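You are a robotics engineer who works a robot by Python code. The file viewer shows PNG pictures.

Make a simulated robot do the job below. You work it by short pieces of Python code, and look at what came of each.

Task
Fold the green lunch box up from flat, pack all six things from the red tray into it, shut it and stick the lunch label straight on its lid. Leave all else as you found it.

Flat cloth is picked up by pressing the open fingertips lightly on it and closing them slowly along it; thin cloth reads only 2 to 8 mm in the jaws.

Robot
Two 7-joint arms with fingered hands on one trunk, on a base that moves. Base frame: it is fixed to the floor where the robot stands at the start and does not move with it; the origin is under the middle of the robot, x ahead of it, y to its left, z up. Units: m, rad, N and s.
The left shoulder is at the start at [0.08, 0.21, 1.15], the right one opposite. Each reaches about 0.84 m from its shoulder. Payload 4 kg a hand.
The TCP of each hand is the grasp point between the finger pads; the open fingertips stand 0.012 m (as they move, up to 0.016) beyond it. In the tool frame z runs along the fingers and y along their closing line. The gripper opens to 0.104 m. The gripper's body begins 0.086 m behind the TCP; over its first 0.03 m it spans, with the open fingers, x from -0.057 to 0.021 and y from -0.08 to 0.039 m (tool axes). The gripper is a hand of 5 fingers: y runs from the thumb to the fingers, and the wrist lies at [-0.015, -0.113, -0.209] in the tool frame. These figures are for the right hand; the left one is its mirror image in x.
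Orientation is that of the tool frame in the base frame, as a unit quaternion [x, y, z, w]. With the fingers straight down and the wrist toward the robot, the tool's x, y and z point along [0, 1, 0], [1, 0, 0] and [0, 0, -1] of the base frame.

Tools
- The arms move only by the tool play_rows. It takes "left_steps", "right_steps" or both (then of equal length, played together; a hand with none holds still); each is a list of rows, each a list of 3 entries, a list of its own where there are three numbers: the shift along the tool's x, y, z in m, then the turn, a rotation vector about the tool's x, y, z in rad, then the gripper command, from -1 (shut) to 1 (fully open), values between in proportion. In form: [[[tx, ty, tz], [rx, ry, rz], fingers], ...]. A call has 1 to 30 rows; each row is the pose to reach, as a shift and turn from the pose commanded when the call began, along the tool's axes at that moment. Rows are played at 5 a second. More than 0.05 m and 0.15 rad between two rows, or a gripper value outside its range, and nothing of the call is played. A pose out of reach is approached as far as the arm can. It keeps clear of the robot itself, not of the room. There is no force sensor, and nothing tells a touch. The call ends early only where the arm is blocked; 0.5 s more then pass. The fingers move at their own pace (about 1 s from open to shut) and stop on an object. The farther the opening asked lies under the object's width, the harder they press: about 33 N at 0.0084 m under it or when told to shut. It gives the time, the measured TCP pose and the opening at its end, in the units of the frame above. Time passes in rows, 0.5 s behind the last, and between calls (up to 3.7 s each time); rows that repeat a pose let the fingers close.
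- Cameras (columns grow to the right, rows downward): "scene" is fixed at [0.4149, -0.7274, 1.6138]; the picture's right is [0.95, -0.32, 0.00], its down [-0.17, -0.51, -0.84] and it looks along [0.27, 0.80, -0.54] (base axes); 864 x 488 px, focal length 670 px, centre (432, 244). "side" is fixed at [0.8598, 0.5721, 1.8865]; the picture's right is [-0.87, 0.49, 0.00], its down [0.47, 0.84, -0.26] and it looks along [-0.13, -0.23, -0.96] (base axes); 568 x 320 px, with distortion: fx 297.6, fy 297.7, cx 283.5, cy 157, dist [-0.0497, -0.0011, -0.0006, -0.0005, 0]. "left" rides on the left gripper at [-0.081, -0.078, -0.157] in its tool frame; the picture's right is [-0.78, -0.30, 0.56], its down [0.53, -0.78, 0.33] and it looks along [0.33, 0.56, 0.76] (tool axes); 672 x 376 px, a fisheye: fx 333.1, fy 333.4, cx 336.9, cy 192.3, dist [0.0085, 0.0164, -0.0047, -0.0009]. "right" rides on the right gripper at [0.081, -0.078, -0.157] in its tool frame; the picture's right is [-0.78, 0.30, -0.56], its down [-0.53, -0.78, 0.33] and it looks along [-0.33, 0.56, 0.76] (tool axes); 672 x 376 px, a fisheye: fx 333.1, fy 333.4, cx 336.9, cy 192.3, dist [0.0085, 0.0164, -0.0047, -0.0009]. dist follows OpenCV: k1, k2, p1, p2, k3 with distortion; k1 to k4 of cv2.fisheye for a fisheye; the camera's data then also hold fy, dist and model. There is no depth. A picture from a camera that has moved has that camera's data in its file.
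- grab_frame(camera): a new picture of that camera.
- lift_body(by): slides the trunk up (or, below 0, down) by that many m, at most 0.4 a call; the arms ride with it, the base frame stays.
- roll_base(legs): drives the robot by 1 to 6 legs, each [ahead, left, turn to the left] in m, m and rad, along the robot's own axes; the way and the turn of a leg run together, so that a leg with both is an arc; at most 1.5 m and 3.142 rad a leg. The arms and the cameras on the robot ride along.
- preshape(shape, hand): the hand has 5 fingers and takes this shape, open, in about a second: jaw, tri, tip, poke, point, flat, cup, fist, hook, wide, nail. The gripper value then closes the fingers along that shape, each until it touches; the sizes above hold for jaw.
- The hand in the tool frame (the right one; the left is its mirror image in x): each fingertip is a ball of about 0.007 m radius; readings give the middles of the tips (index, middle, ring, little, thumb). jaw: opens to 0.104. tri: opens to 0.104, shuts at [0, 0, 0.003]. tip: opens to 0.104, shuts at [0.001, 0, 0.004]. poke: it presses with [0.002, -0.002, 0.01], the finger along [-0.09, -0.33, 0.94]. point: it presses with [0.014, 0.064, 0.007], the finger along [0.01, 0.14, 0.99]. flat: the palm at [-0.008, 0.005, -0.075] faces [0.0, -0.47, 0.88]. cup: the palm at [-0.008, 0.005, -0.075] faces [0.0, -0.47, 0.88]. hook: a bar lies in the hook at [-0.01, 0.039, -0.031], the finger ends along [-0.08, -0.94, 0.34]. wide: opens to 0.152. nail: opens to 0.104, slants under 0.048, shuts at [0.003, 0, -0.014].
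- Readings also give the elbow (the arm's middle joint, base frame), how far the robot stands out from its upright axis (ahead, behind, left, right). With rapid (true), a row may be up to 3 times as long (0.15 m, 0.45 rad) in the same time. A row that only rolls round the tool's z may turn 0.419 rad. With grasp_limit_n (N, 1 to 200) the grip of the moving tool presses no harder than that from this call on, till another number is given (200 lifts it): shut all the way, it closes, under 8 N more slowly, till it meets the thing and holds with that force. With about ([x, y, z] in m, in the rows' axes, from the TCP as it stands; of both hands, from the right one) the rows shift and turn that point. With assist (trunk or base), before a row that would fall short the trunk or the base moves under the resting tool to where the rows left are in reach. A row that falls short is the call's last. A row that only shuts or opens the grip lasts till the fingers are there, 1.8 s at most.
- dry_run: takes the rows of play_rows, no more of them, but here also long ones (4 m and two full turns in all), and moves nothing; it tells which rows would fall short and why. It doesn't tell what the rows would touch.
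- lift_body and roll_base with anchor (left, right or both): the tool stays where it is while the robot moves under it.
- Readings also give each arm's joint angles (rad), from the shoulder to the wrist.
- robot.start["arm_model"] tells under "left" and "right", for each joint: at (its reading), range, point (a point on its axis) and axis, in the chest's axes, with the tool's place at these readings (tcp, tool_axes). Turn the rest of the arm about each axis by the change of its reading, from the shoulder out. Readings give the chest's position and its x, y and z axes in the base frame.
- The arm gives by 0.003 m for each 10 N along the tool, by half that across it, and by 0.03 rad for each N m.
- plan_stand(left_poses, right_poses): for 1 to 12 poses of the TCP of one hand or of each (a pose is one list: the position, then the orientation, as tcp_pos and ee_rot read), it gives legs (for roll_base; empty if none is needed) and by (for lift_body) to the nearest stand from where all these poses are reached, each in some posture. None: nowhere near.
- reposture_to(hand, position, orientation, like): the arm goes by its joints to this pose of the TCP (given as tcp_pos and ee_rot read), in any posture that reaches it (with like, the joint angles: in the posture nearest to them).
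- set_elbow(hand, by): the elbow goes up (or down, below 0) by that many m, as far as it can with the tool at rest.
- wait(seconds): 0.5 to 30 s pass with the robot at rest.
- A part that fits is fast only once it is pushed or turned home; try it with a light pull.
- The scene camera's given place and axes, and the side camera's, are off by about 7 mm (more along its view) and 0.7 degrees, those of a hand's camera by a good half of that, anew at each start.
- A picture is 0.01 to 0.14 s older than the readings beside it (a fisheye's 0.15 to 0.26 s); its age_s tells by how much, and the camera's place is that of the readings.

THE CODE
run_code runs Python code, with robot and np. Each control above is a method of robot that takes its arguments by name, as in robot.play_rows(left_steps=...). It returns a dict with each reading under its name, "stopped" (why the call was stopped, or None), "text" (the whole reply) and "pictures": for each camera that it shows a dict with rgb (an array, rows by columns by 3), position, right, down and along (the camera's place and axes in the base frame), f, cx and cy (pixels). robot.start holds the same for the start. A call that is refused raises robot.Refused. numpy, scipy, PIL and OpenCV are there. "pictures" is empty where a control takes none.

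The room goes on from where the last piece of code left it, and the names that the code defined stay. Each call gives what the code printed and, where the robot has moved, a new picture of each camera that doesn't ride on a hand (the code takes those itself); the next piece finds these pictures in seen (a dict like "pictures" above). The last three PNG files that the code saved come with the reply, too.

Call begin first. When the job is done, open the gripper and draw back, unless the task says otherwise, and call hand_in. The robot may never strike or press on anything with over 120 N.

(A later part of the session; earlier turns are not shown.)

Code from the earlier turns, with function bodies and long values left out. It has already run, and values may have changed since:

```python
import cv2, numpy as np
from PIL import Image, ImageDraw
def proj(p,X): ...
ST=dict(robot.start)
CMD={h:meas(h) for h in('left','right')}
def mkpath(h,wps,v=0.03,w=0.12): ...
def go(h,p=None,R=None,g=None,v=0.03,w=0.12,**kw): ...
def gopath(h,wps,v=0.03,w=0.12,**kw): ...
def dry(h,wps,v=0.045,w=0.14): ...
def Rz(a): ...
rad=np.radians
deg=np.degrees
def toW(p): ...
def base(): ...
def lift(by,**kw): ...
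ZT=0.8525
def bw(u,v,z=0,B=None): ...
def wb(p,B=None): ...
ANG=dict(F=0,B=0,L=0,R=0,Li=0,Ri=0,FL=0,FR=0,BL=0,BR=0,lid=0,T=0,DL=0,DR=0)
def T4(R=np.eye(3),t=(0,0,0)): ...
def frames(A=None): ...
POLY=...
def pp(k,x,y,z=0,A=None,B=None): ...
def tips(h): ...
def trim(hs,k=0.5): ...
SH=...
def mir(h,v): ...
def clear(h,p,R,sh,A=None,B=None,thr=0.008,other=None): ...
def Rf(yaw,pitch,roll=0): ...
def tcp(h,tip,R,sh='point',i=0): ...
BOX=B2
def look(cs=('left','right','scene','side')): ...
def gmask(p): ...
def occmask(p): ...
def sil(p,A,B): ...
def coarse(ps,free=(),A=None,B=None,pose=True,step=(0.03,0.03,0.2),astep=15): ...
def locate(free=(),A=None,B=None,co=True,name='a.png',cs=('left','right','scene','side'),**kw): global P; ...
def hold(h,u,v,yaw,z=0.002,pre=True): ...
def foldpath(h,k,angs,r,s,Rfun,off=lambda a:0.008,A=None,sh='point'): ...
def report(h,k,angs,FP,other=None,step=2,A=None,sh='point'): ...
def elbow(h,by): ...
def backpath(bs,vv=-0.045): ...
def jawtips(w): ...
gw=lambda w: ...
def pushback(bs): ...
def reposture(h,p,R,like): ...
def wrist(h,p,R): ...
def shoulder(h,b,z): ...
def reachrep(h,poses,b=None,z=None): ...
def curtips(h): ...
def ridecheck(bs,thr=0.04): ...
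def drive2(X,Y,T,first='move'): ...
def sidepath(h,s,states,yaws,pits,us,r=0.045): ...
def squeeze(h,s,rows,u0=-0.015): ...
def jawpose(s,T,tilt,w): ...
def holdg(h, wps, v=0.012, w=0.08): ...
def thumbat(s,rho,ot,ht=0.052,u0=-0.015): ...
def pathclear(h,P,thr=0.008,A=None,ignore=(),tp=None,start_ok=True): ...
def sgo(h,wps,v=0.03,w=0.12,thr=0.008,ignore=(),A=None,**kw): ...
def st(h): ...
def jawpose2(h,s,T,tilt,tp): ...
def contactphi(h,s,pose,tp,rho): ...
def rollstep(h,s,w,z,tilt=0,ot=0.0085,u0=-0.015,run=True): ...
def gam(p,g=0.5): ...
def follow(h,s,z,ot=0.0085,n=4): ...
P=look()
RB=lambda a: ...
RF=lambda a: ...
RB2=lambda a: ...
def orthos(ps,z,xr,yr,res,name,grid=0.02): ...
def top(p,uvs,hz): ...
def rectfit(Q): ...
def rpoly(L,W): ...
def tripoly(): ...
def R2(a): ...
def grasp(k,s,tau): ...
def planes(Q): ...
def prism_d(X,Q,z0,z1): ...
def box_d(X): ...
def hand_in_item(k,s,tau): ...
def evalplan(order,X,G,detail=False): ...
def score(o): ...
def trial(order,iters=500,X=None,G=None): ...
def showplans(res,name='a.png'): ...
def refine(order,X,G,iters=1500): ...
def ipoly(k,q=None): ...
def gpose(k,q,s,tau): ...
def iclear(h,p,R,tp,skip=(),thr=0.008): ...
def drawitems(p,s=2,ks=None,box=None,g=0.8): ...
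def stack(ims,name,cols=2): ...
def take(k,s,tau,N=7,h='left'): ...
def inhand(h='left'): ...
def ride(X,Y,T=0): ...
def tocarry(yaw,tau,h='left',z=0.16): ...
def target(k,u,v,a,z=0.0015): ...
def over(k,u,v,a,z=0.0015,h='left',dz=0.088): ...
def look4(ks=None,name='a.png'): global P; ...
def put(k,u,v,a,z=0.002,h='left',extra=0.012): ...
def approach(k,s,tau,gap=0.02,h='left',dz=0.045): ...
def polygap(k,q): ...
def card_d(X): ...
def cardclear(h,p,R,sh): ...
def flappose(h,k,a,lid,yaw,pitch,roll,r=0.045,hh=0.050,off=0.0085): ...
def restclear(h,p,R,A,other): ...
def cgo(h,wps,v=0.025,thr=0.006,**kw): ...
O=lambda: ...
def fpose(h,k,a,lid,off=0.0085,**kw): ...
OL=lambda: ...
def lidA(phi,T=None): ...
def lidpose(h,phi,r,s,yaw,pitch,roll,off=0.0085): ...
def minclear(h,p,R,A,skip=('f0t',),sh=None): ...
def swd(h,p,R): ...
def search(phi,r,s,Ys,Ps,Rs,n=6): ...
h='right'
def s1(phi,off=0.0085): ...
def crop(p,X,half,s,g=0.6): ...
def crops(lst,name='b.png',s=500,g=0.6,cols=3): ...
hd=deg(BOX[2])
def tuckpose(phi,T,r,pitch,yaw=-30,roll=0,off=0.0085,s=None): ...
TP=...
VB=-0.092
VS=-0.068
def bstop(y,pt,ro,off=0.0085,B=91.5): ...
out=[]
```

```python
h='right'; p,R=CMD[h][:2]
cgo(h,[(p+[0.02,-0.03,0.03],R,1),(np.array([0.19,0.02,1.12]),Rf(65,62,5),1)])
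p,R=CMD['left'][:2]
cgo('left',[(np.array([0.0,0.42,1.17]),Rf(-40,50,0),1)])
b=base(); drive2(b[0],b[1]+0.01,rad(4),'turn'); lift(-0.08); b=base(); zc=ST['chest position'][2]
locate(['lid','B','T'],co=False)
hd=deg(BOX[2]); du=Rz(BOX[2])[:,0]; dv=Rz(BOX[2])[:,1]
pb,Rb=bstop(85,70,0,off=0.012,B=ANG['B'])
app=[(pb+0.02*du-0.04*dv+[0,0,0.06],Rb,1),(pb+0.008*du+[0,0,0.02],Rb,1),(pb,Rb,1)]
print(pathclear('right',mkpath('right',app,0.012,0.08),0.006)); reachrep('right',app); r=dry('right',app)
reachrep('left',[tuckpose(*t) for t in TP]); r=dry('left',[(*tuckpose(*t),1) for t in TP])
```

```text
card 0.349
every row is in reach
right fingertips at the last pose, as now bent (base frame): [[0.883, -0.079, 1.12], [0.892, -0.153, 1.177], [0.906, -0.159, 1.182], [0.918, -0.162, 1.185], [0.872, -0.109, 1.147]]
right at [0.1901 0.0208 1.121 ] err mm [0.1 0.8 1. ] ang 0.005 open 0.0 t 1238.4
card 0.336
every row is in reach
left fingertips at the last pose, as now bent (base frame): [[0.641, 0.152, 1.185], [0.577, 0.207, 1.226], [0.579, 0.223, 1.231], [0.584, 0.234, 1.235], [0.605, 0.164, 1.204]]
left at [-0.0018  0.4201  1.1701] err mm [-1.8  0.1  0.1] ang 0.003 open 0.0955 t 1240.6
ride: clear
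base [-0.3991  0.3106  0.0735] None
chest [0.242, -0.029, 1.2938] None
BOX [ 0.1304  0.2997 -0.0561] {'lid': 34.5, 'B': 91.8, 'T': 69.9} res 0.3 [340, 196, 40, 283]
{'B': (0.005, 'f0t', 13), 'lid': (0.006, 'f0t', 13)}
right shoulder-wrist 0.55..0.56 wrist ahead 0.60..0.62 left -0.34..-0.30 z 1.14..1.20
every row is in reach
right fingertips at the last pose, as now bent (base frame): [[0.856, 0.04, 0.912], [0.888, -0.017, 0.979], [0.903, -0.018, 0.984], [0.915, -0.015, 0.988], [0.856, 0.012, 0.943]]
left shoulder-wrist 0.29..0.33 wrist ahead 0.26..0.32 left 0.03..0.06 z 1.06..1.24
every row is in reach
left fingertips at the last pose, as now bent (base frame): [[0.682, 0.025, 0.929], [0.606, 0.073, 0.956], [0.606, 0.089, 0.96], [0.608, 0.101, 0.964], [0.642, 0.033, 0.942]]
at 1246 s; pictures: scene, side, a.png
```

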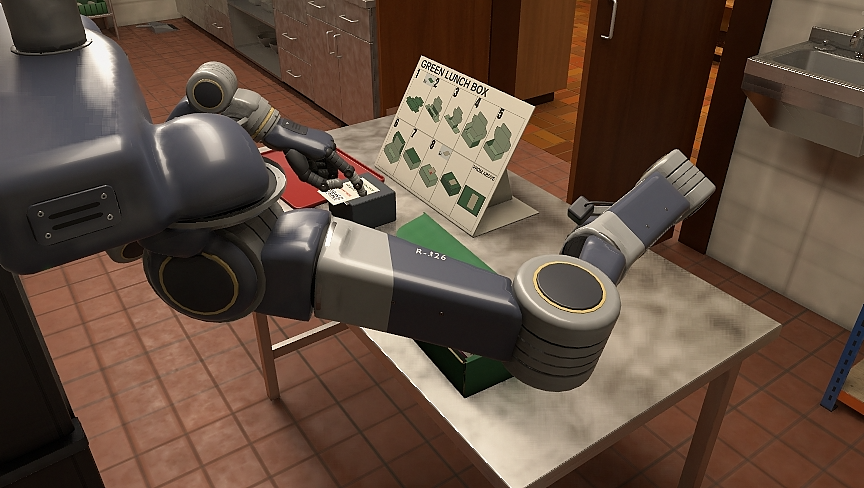

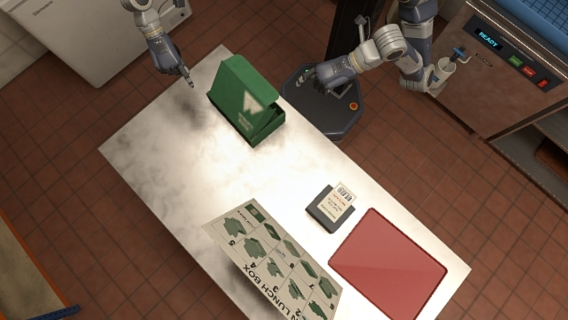

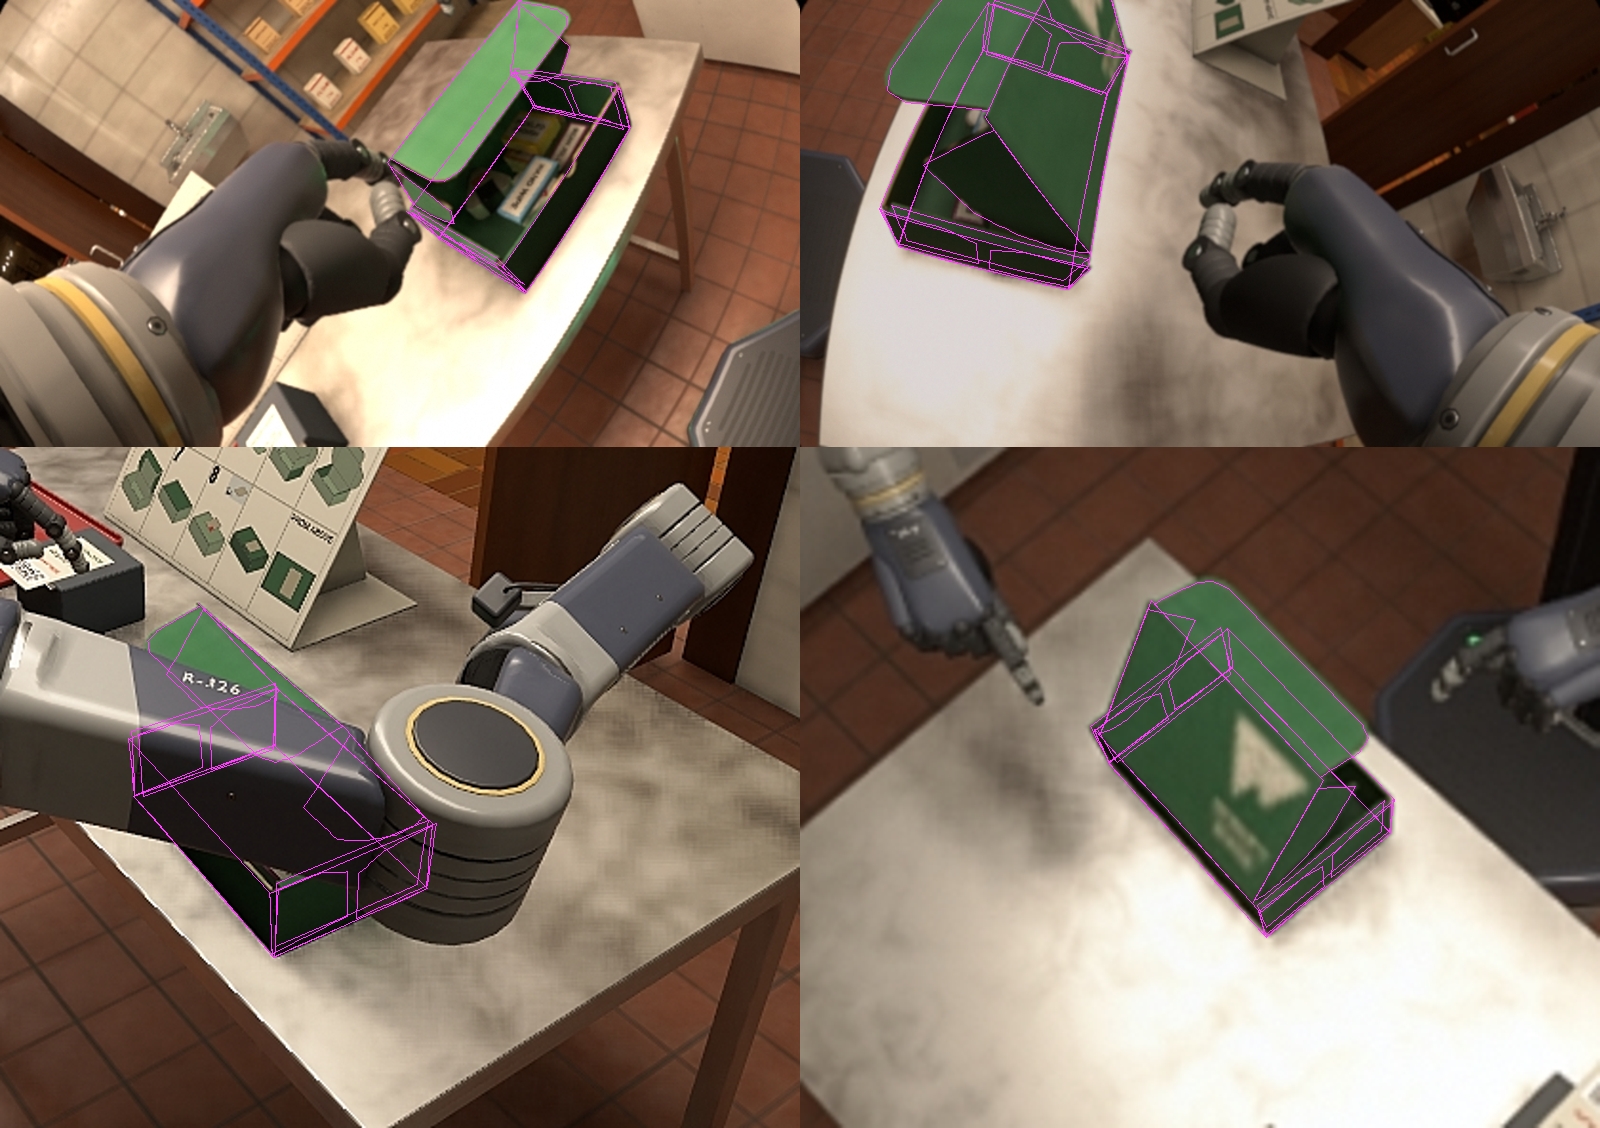

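```python
h='right'
cgo(h,app[:2],thr=0.005); trim(h)
sgo(h,app[2:],v=0.008,thr=0.002); trim(h)
print('stop tip',wb(tips(h)[0]),'B outer',wb(pp('B',0.059,VB,-0.0015)))
h='left'
phi0=180-ANG['lid']-ANG['B']; print(phi0)
p,R=tuckpose(phi0,ANG['T'],0.046,58,off=0.022)
cgo(h,[(p+[-0.02,0.03,0.03],R,1),(p,R,1)],thr=0.005); trim(h)
locate(['lid','B','T'],co=False)
def loc(k,X,A=None): 
    M=T4(Rz(BOX[2]),(BOX[0],BOX[1],ZT))@frames(A)[k]; return (np.linalg.inv(M)@np.r_[X,1])[:3]
print('tuck finger in T',loc('T',tips('left')[0]).round(4),'stop in B',loc('B',tips('right')[0]).round(4))
print(ST['left_joint angles'],toW(ST['left_elbow']))
```

```text
card 0.345
every row is in reach
right fingertips at the last pose, as now bent (base frame): [[0.864, 0.042, 0.932], [0.895, -0.016, 0.999], [0.911, -0.016, 1.004], [0.922, -0.014, 1.008], [0.863, 0.014, 0.963]]
right at [0.2268 0.1385 0.9404] err mm [-1.3  0.4 -0.3] ang 0.005 open 0.0 t 1248.0
right at [0.2205 0.1414 0.9202] err mm [ 0.3  2.9 -0.5] ang 0.004 open 0.0 t 1250.2
stop tip [ 0.0912 -0.0926  0.0595] B outer [ 0.0796 -0.092   0.059 ]
53.7460001195316
card 0.394
every row is in reach
left fingertips at the last pose, as now bent (base frame): [[0.7, 0.028, 1.058], [0.637, 0.073, 1.11], [0.638, 0.089, 1.116], [0.641, 0.1, 1.12], [0.667, 0.035, 1.083]]
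left at [0.0158 0.2829 1.0541] err mm [-0.8  1.1 -0.1] ang 0.001 open 0.0955 t 1254.2
BOX [ 0.1306  0.2987 -0.0558] {'lid': 34.3, 'B': 92.0, 'T': 68.4} res 0.35 [211, 126, 34, 265]
tuck finger in T [ 0.0469 -0.065  -0.0191] stop in B [ 0.059  -0.0922 -0.0132]
[0.255, 0.841, -1.178, 1.981, 0.487, -1.553, 0.606] [-0.1329  0.6132  1.086 ]
at 1256 s; pictures: scene, side, a.png
```

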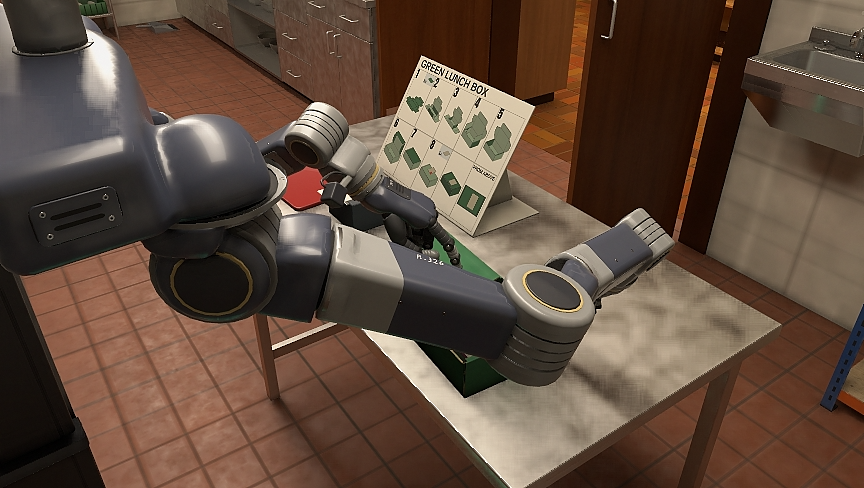

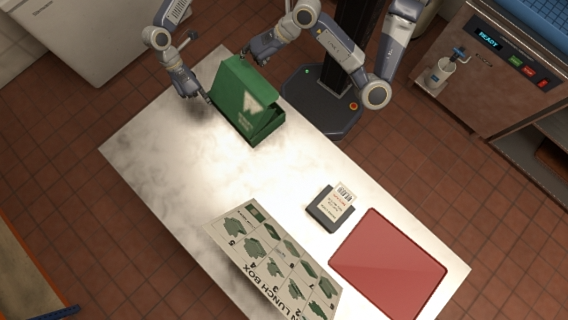

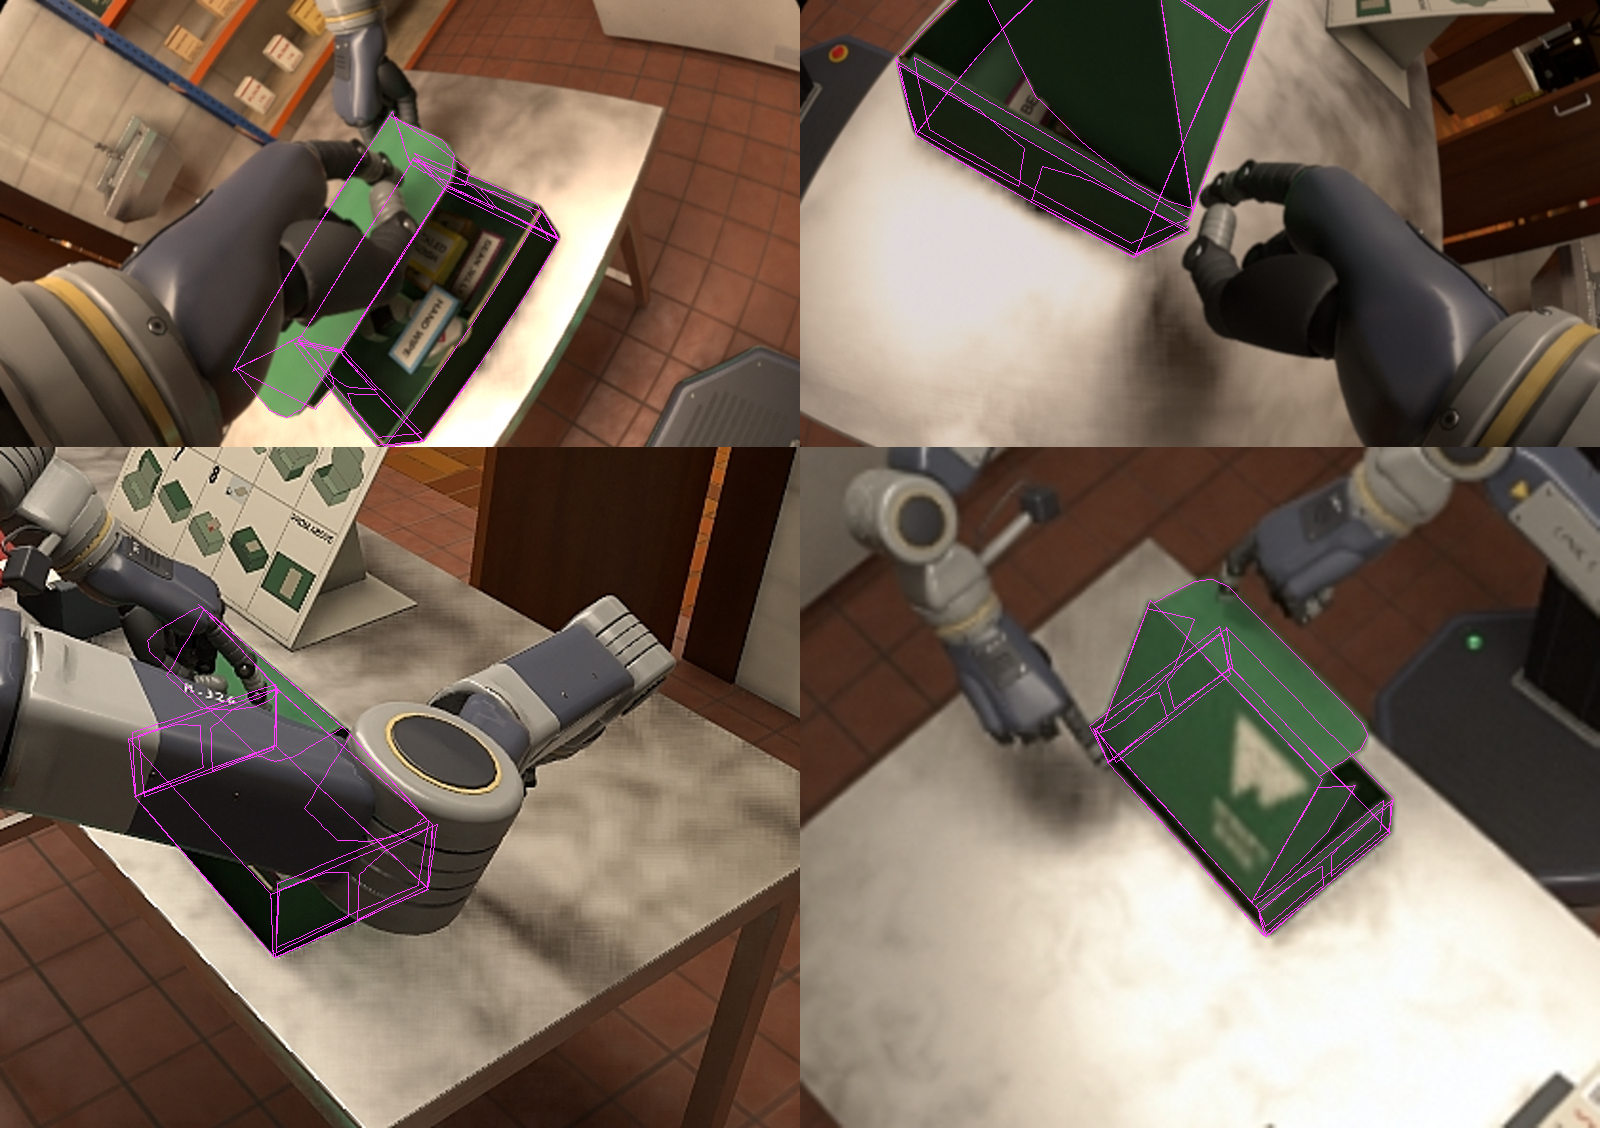

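```python
p,R=CMD['right'][:2]; go('right',p-0.003*du,R,v=0.004)
h='left'
TP=[(54,69,0.044,58),(47,77,0.043,54),(40,85,0.042,50),(33,93,0.041,46),(27,101,0.040,42),(22,102,0.040,40),(17,101,0.039,40)]
gopath(h,[(*tuckpose(*t),1) for t in TP[:3]],v=0.008)
def rep():
    print('phi %.1f T %.1f B %.1f F %.1f'%(180-ANG['lid']-ANG['B'],ANG['T'],ANG['B'],ANG['F']),'tip',wb(pp('T',0.065,0)).round(4),'wall',wb(pp('F',0.071,0)).round(4),'finger in T',loc('T',tips('left')[0]).round(4),'stop in B',loc('B',tips('right')[0]).round(4))
locate(['lid','B','T'],A=lidA(41,84),co=False); rep()
```

```text
right at [0.2173 0.1378 0.9201] err mm [ 0.1 -0.8 -0.6] ang 0.004 open 0.0 t 1256.3
left at [0.0057 0.2809 0.9886] err mm [0.8 0.  0.8] ang 0.007 open 0.0002 t 1258.8
BOX [ 0.1303  0.2983 -0.055 ] {'lid': 49.5, 'B': 91.9, 'T': 83.2} res 0.4 [131, 119, 30, 242]
phi 38.7 T 83.2 B 91.9 F 86.2 tip [-0.0904  0.      0.1239] wall [-0.0847 -0.      0.0708] finger in T [ 0.0385 -0.0667 -0.0087] stop in B [ 0.0586 -0.0918 -0.0094]
at 1259 s; pictures: scene, side, a.png
```

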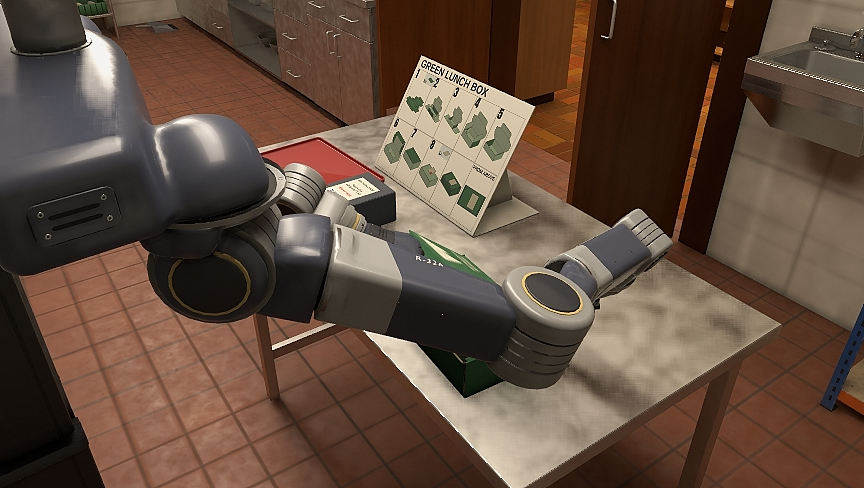

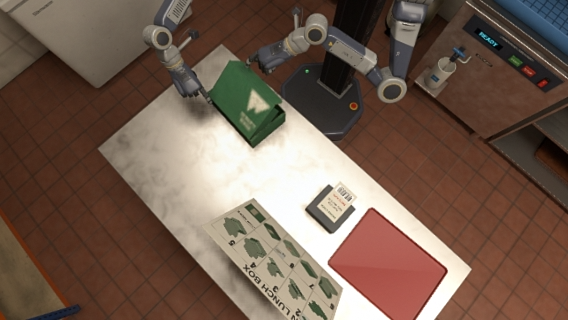

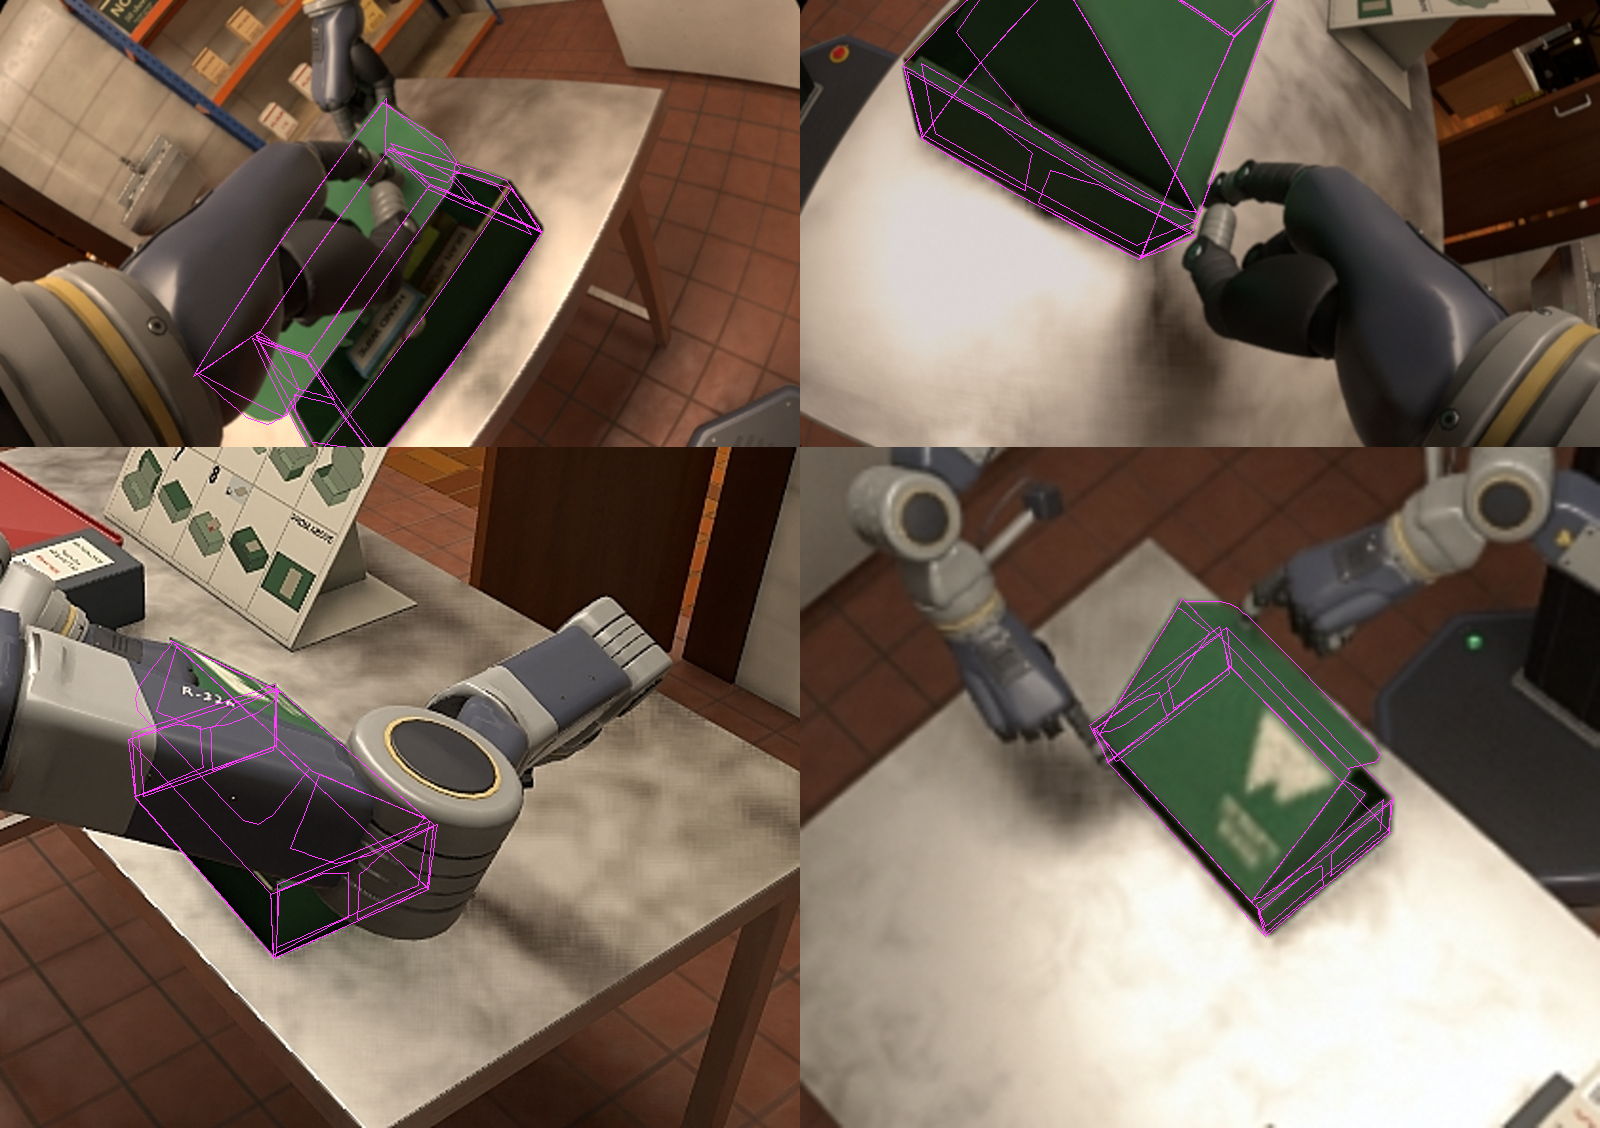

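```python
gopath(h,[(*tuckpose(*t),1) for t in ((33,92,0.0378,46),)],v=0.006)
locate(['lid','B','T'],A=lidA(33,91),co=False,name=None); rep()
rr=loc('T',tips('left')[0])[0]-0.0008
gopath(h,[(*tuckpose(*t),1) for t in ((27.5,101,min(rr,0.038),42),)],v=0.005)
locate(['lid','B','T'],A=lidA(27.5,100),co=False); rep()
crops([(P['left'],bw(-0.08,-0.09,0.08),70),(P['left'],bw(-0.08,0.06,0.08),90),(P['side'],bw(-0.08,0.1,0.08),25)])
```

```text
left at [0.0041 0.2795 0.9667] err mm [ 0.7 -0.5  2.8] ang 0.01 open 0.0 t 1260.7
BOX [ 0.1316  0.2986 -0.0419] {'lid': 54.8, 'B': 92.2, 'T': 89.6} res 0.31 [121, 116, 29, 250]
phi 33.0 T 89.6 B 92.2 F 86.2 tip [-0.0893  0.      0.1026] wall [-0.0847  0.      0.0708] finger in T [ 0.0374 -0.0672 -0.0087] stop in B [ 0.0585 -0.0946 -0.0067]
left at [0.0065 0.2779 0.9439] err mm [-0.4 -0.6  1.8] ang 0.006 open 0.0961 t 1262.6
BOX [ 0.1329  0.2991 -0.0384] {'lid': 57.3, 'B': 93.6, 'T': 101.1} res 0.31 [100, 114, 28, 241]
phi 29.1 T 101.1 B 93.6 F 86.2 tip [-0.0809  0.      0.0859] wall [-0.0847  0.      0.0708] finger in T [ 0.0401 -0.0682 -0.0093] stop in B [ 0.0584 -0.0939 -0.0077]
at 1263 s; pictures: scene, side, a.png, b.png
```

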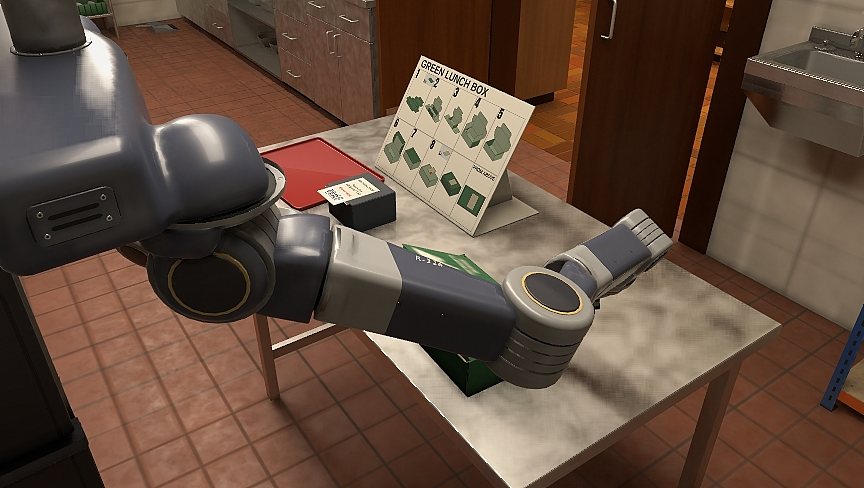

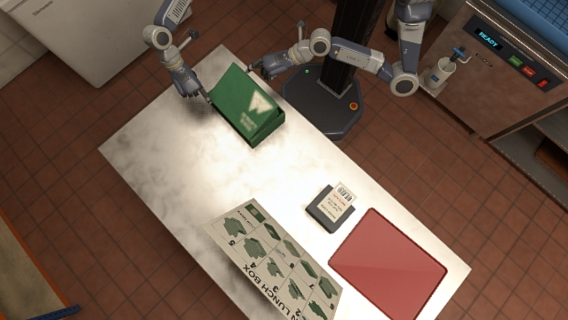

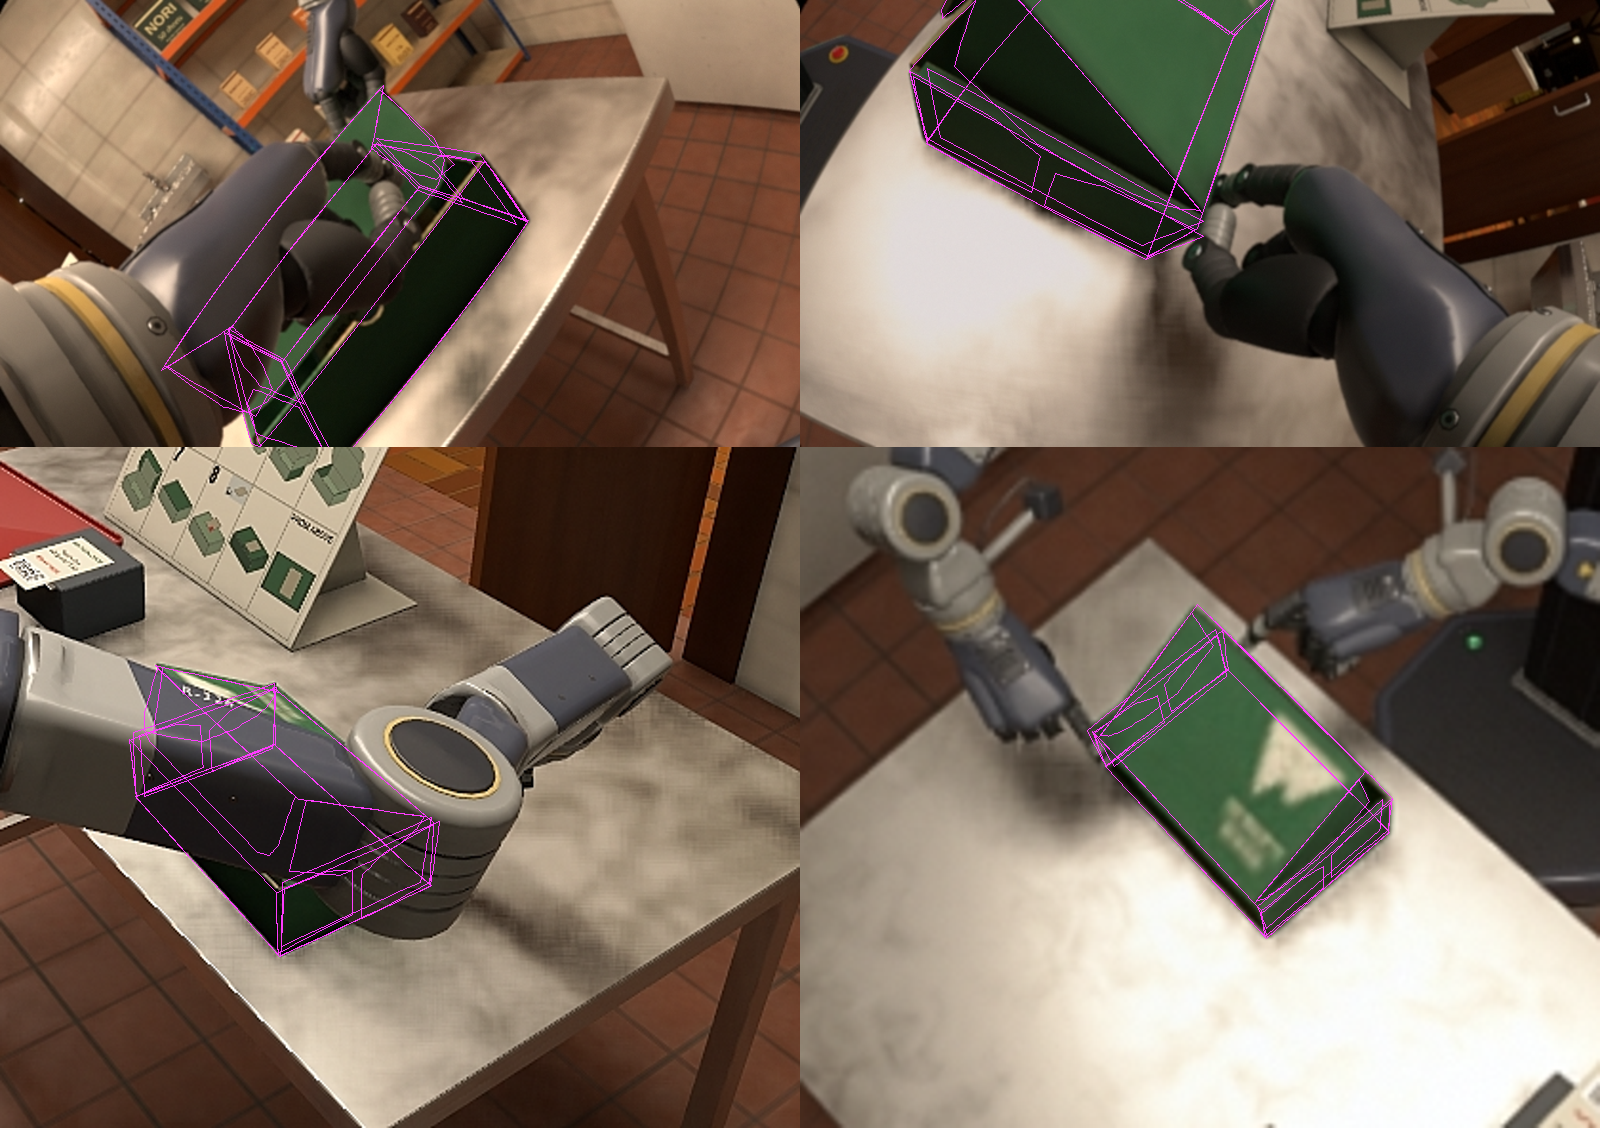

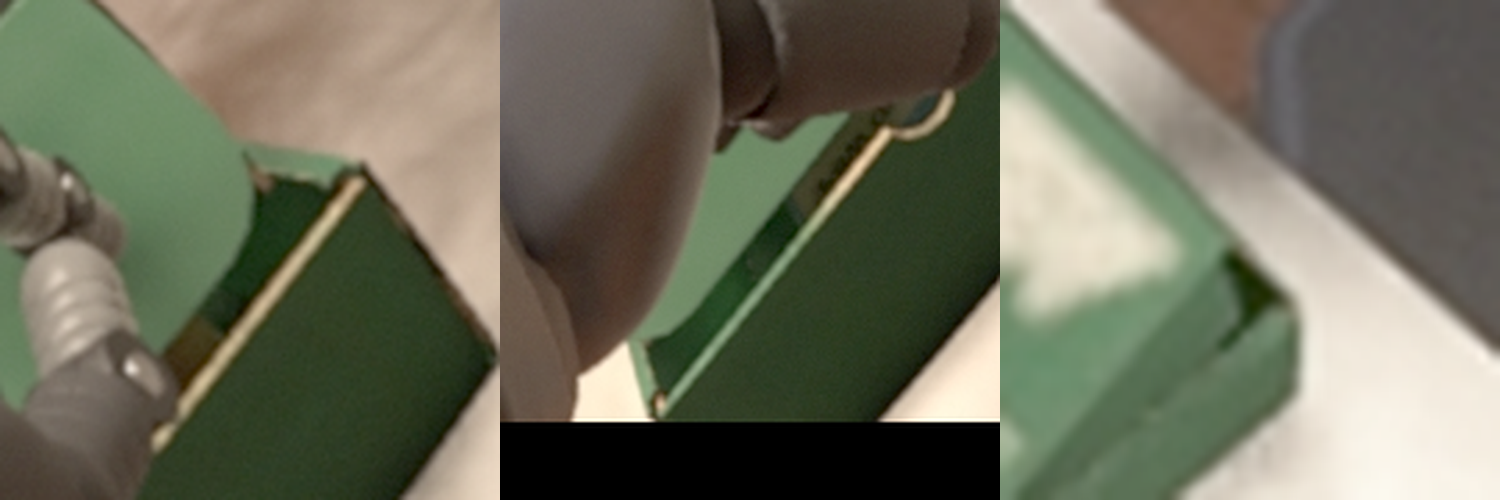

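```python
from scipy.optimize import brentq
def tuckstep(phi,utip,v=0.004):
    l=loc('T',tips('left')[0]); T=brentq(lambda T: wb(pp('T',0.065,0,0,lidA(phi,T)))[0]-utip,70,130)
    tgt=pp('T',l[0],l[1],l[2],lidA(phi,T)); d=tgt-tips('left')[0]; print('T',round(T,1),'delta',d.round(4),'finger to',wb(tgt).round(4))
    p,R=CMD['left'][:2]; go('left',p+d,R,v=v); return T
T=tuckstep(25,-0.0785)
locate(['lid','B','T','F'],A=lidA(25,T),co=False); rep()
crops([(P['left'],bw(-0.08,-0.09,0.08),70),(P['left'],bw(-0.08,0.06,0.08),90),(P['right'],bw(-0.08,-0.1,0.08),50)])
```

```text
T 103.8 delta [-0.0007  0.     -0.0122] finger to [-0.0828 -0.0682  0.1003]
left at [0.0067 0.2782 0.9318] err mm [ 0.5 -0.3  2. ] ang 0.001 open 0.0 t 1264.4
BOX [ 0.1339  0.2995 -0.0383] {'lid': 63.0, 'B': 92.3, 'T': 96.3, 'F': 88.4} res 0.4 [85, 112, 27, 217]
phi 24.6 T 96.3 B 92.3 F 88.4 tip [-0.0852 -0.      0.0753] wall [-0.0819 -0.      0.071 ] finger in T [ 0.0394 -0.0685 -0.0062] stop in B [ 0.0594 -0.0949 -0.0051]
at 1265 s; pictures: scene, side, a.png, b.png
```

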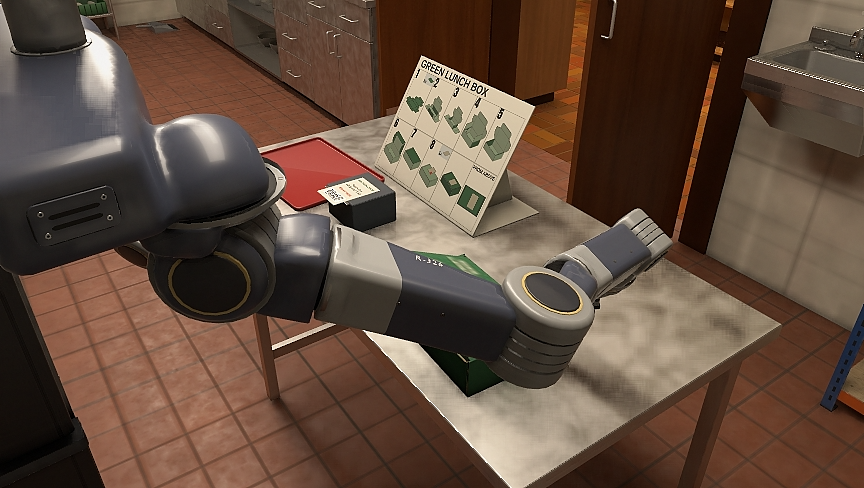

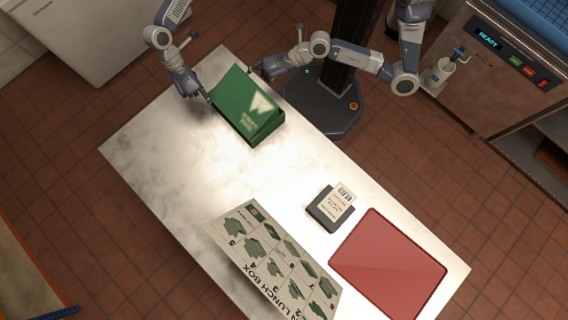

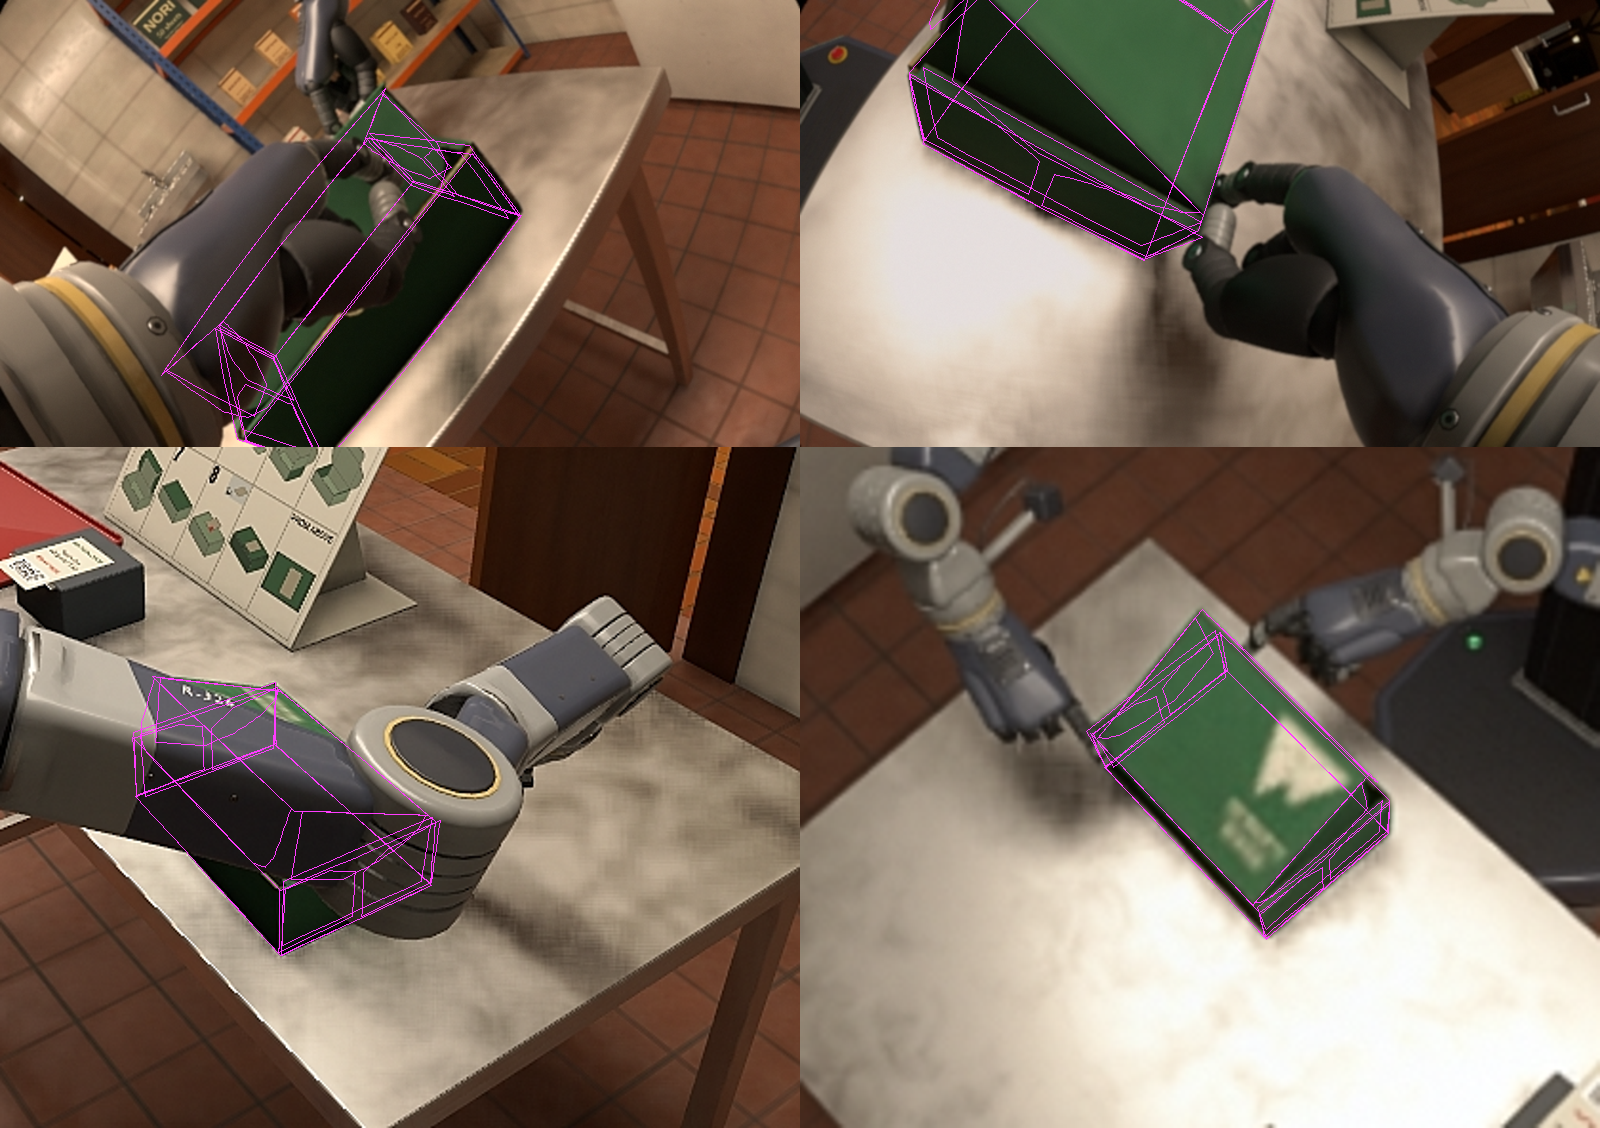

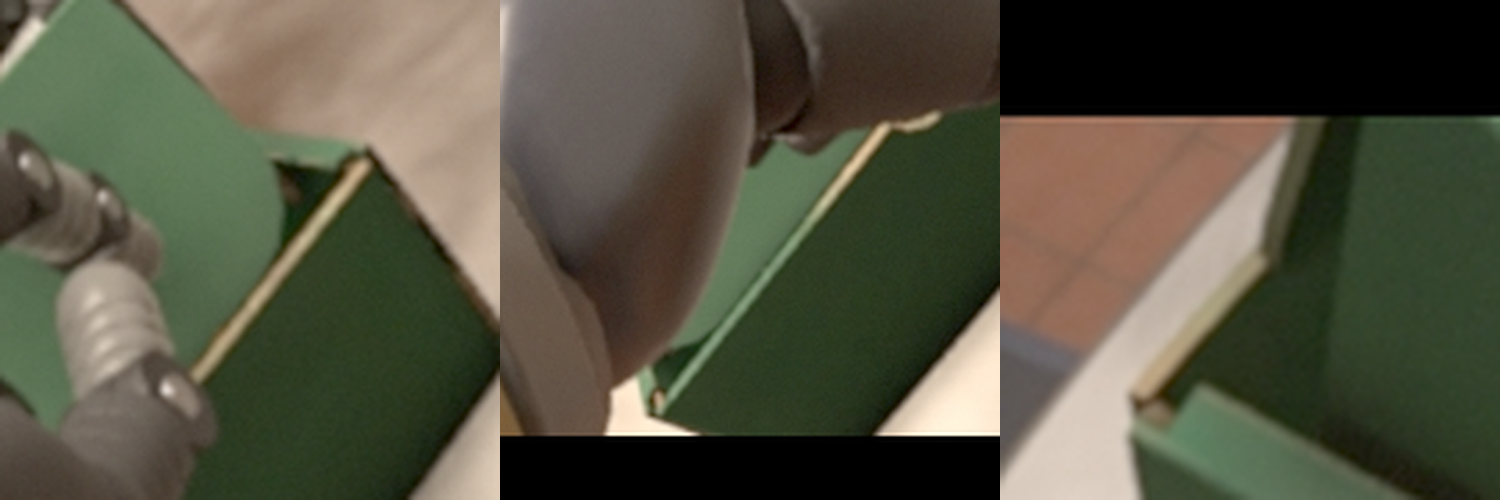

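```python
def cropm(p,X,half,s,marks,g=0.6):
    u,v=proj(p,np.array([X]))[0]; x0,y0=int(u-half),int(v-half); I=crop(p,X,half,s,g); d=ImageDraw.Draw(I); k=s/(int(u+half)-x0)
    for col,pts in marks:
        uv=(proj(p,np.array(pts))-[x0,y0]+0.5)*k
        for a in uv: d.ellipse([a[0]-1.2,a[1]-1.2,a[0]+1.2,a[1]+1.2],fill=col)
    return I
def outline(k,A,z):
    Pq=np.array(POLY[k],float); out=[]
    for a,b_ in zip(Pq,np.roll(Pq,-1,0)):
        n=max(2,int(np.linalg.norm(b_-a)/0.004))
        for t in np.linspace(0,1,n,endpoint=False): out.append(pp(k,*(a+(b_-a)*t),z,A))
    return out
print('cam',wb(P['left']['position']),wb(P['right']['position']))
mk=[('red',outline('T',{'T':97},-0.0015)),('yellow',outline('T',{'T':103},-0.0015)),('cyan',outline('F',{'F':87},0.0015))]
stack([cropm(P['left'],bw(-0.08,-0.092,0.08),35,800,mk),cropm(P['right'],bw(-0.08,-0.1,0.085),35,800,mk)],'b.png')
```

```text
cam [-0.282  -0.0255  0.2042] [ 0.0019 -0.2006  0.235 ]
at 1265 s; pictures: b.png
```

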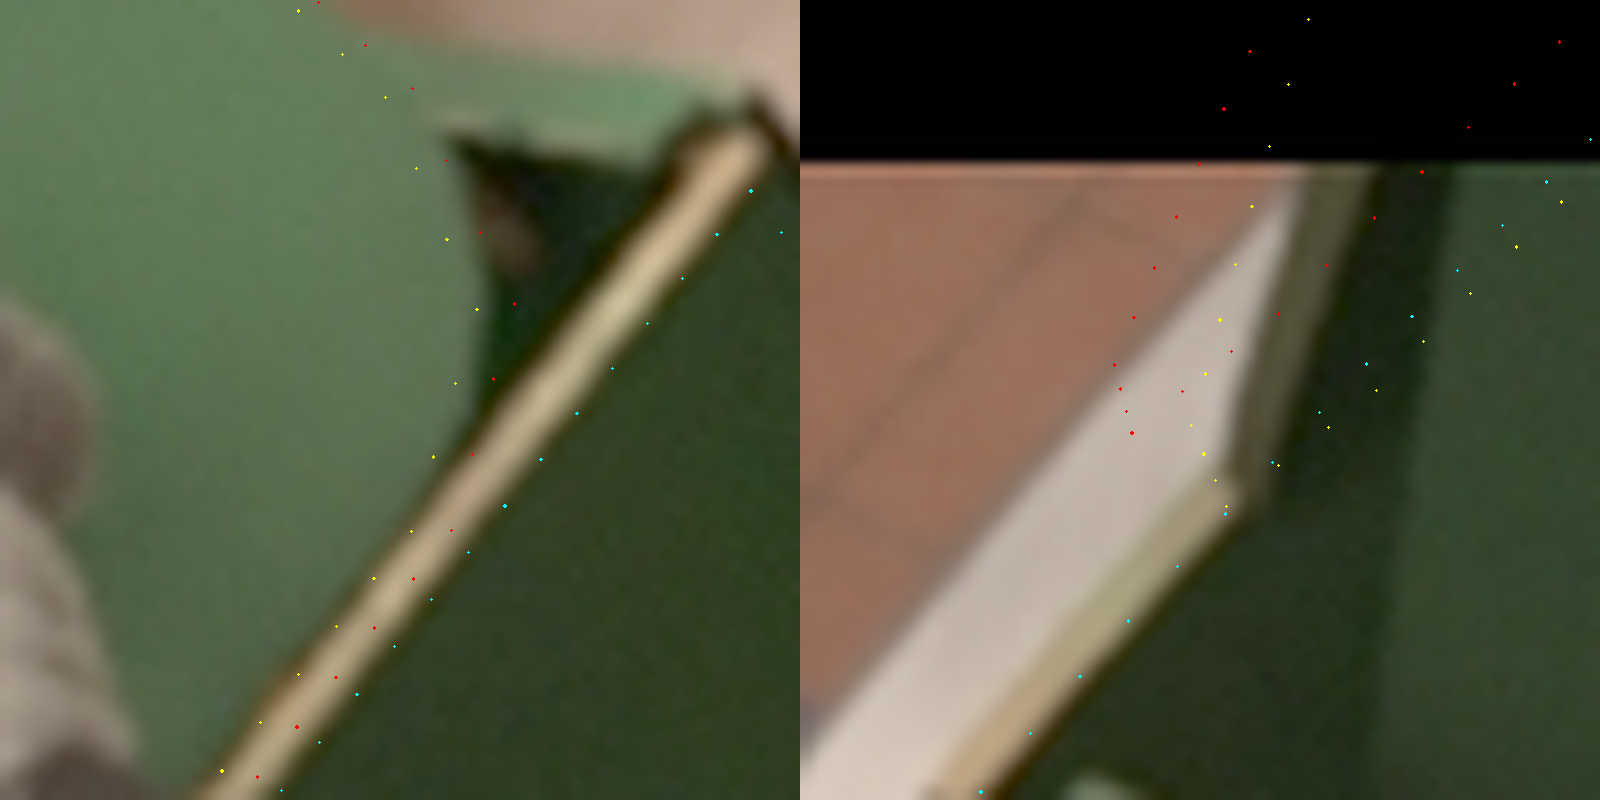

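```python
ANG['T']=104; ANG['F']=87
p,R=CMD['left'][:2]
go('left',p+np.array([0,0,-0.010])-0.001*du,R,v=0.003)
locate(['lid','B'],A=lidA(21,103),co=False); rep()
mk=[('yellow',outline('T',{},-0.0015)),('cyan',outline('F',{},0.0015))]
stack([cropm(P['left'],bw(-0.08,-0.092,0.08),45,800,mk),cropm(P['right'],bw(-0.08,-0.1,0.085),45,800,mk)],'b.png')
```

```text
left at [0.0052 0.2785 0.922 ] err mm [0.  0.  2.2] ang 0.003 open 0.0962 t 1266.2
BOX [ 0.1338  0.2994 -0.0359] {'lid': 65.3, 'B': 93.0} res 0.35 [74, 111, 27, 215]
phi 21.7 T 103.0 B 93.0 F 87.0 tip [-0.0786 -0.      0.0653] wall [-0.0837 -0.      0.0709] finger in T [ 0.0402 -0.0679 -0.0092] stop in B [ 0.0587 -0.0946 -0.0052]
at 1267 s; pictures: scene, side, a.png, b.png
```

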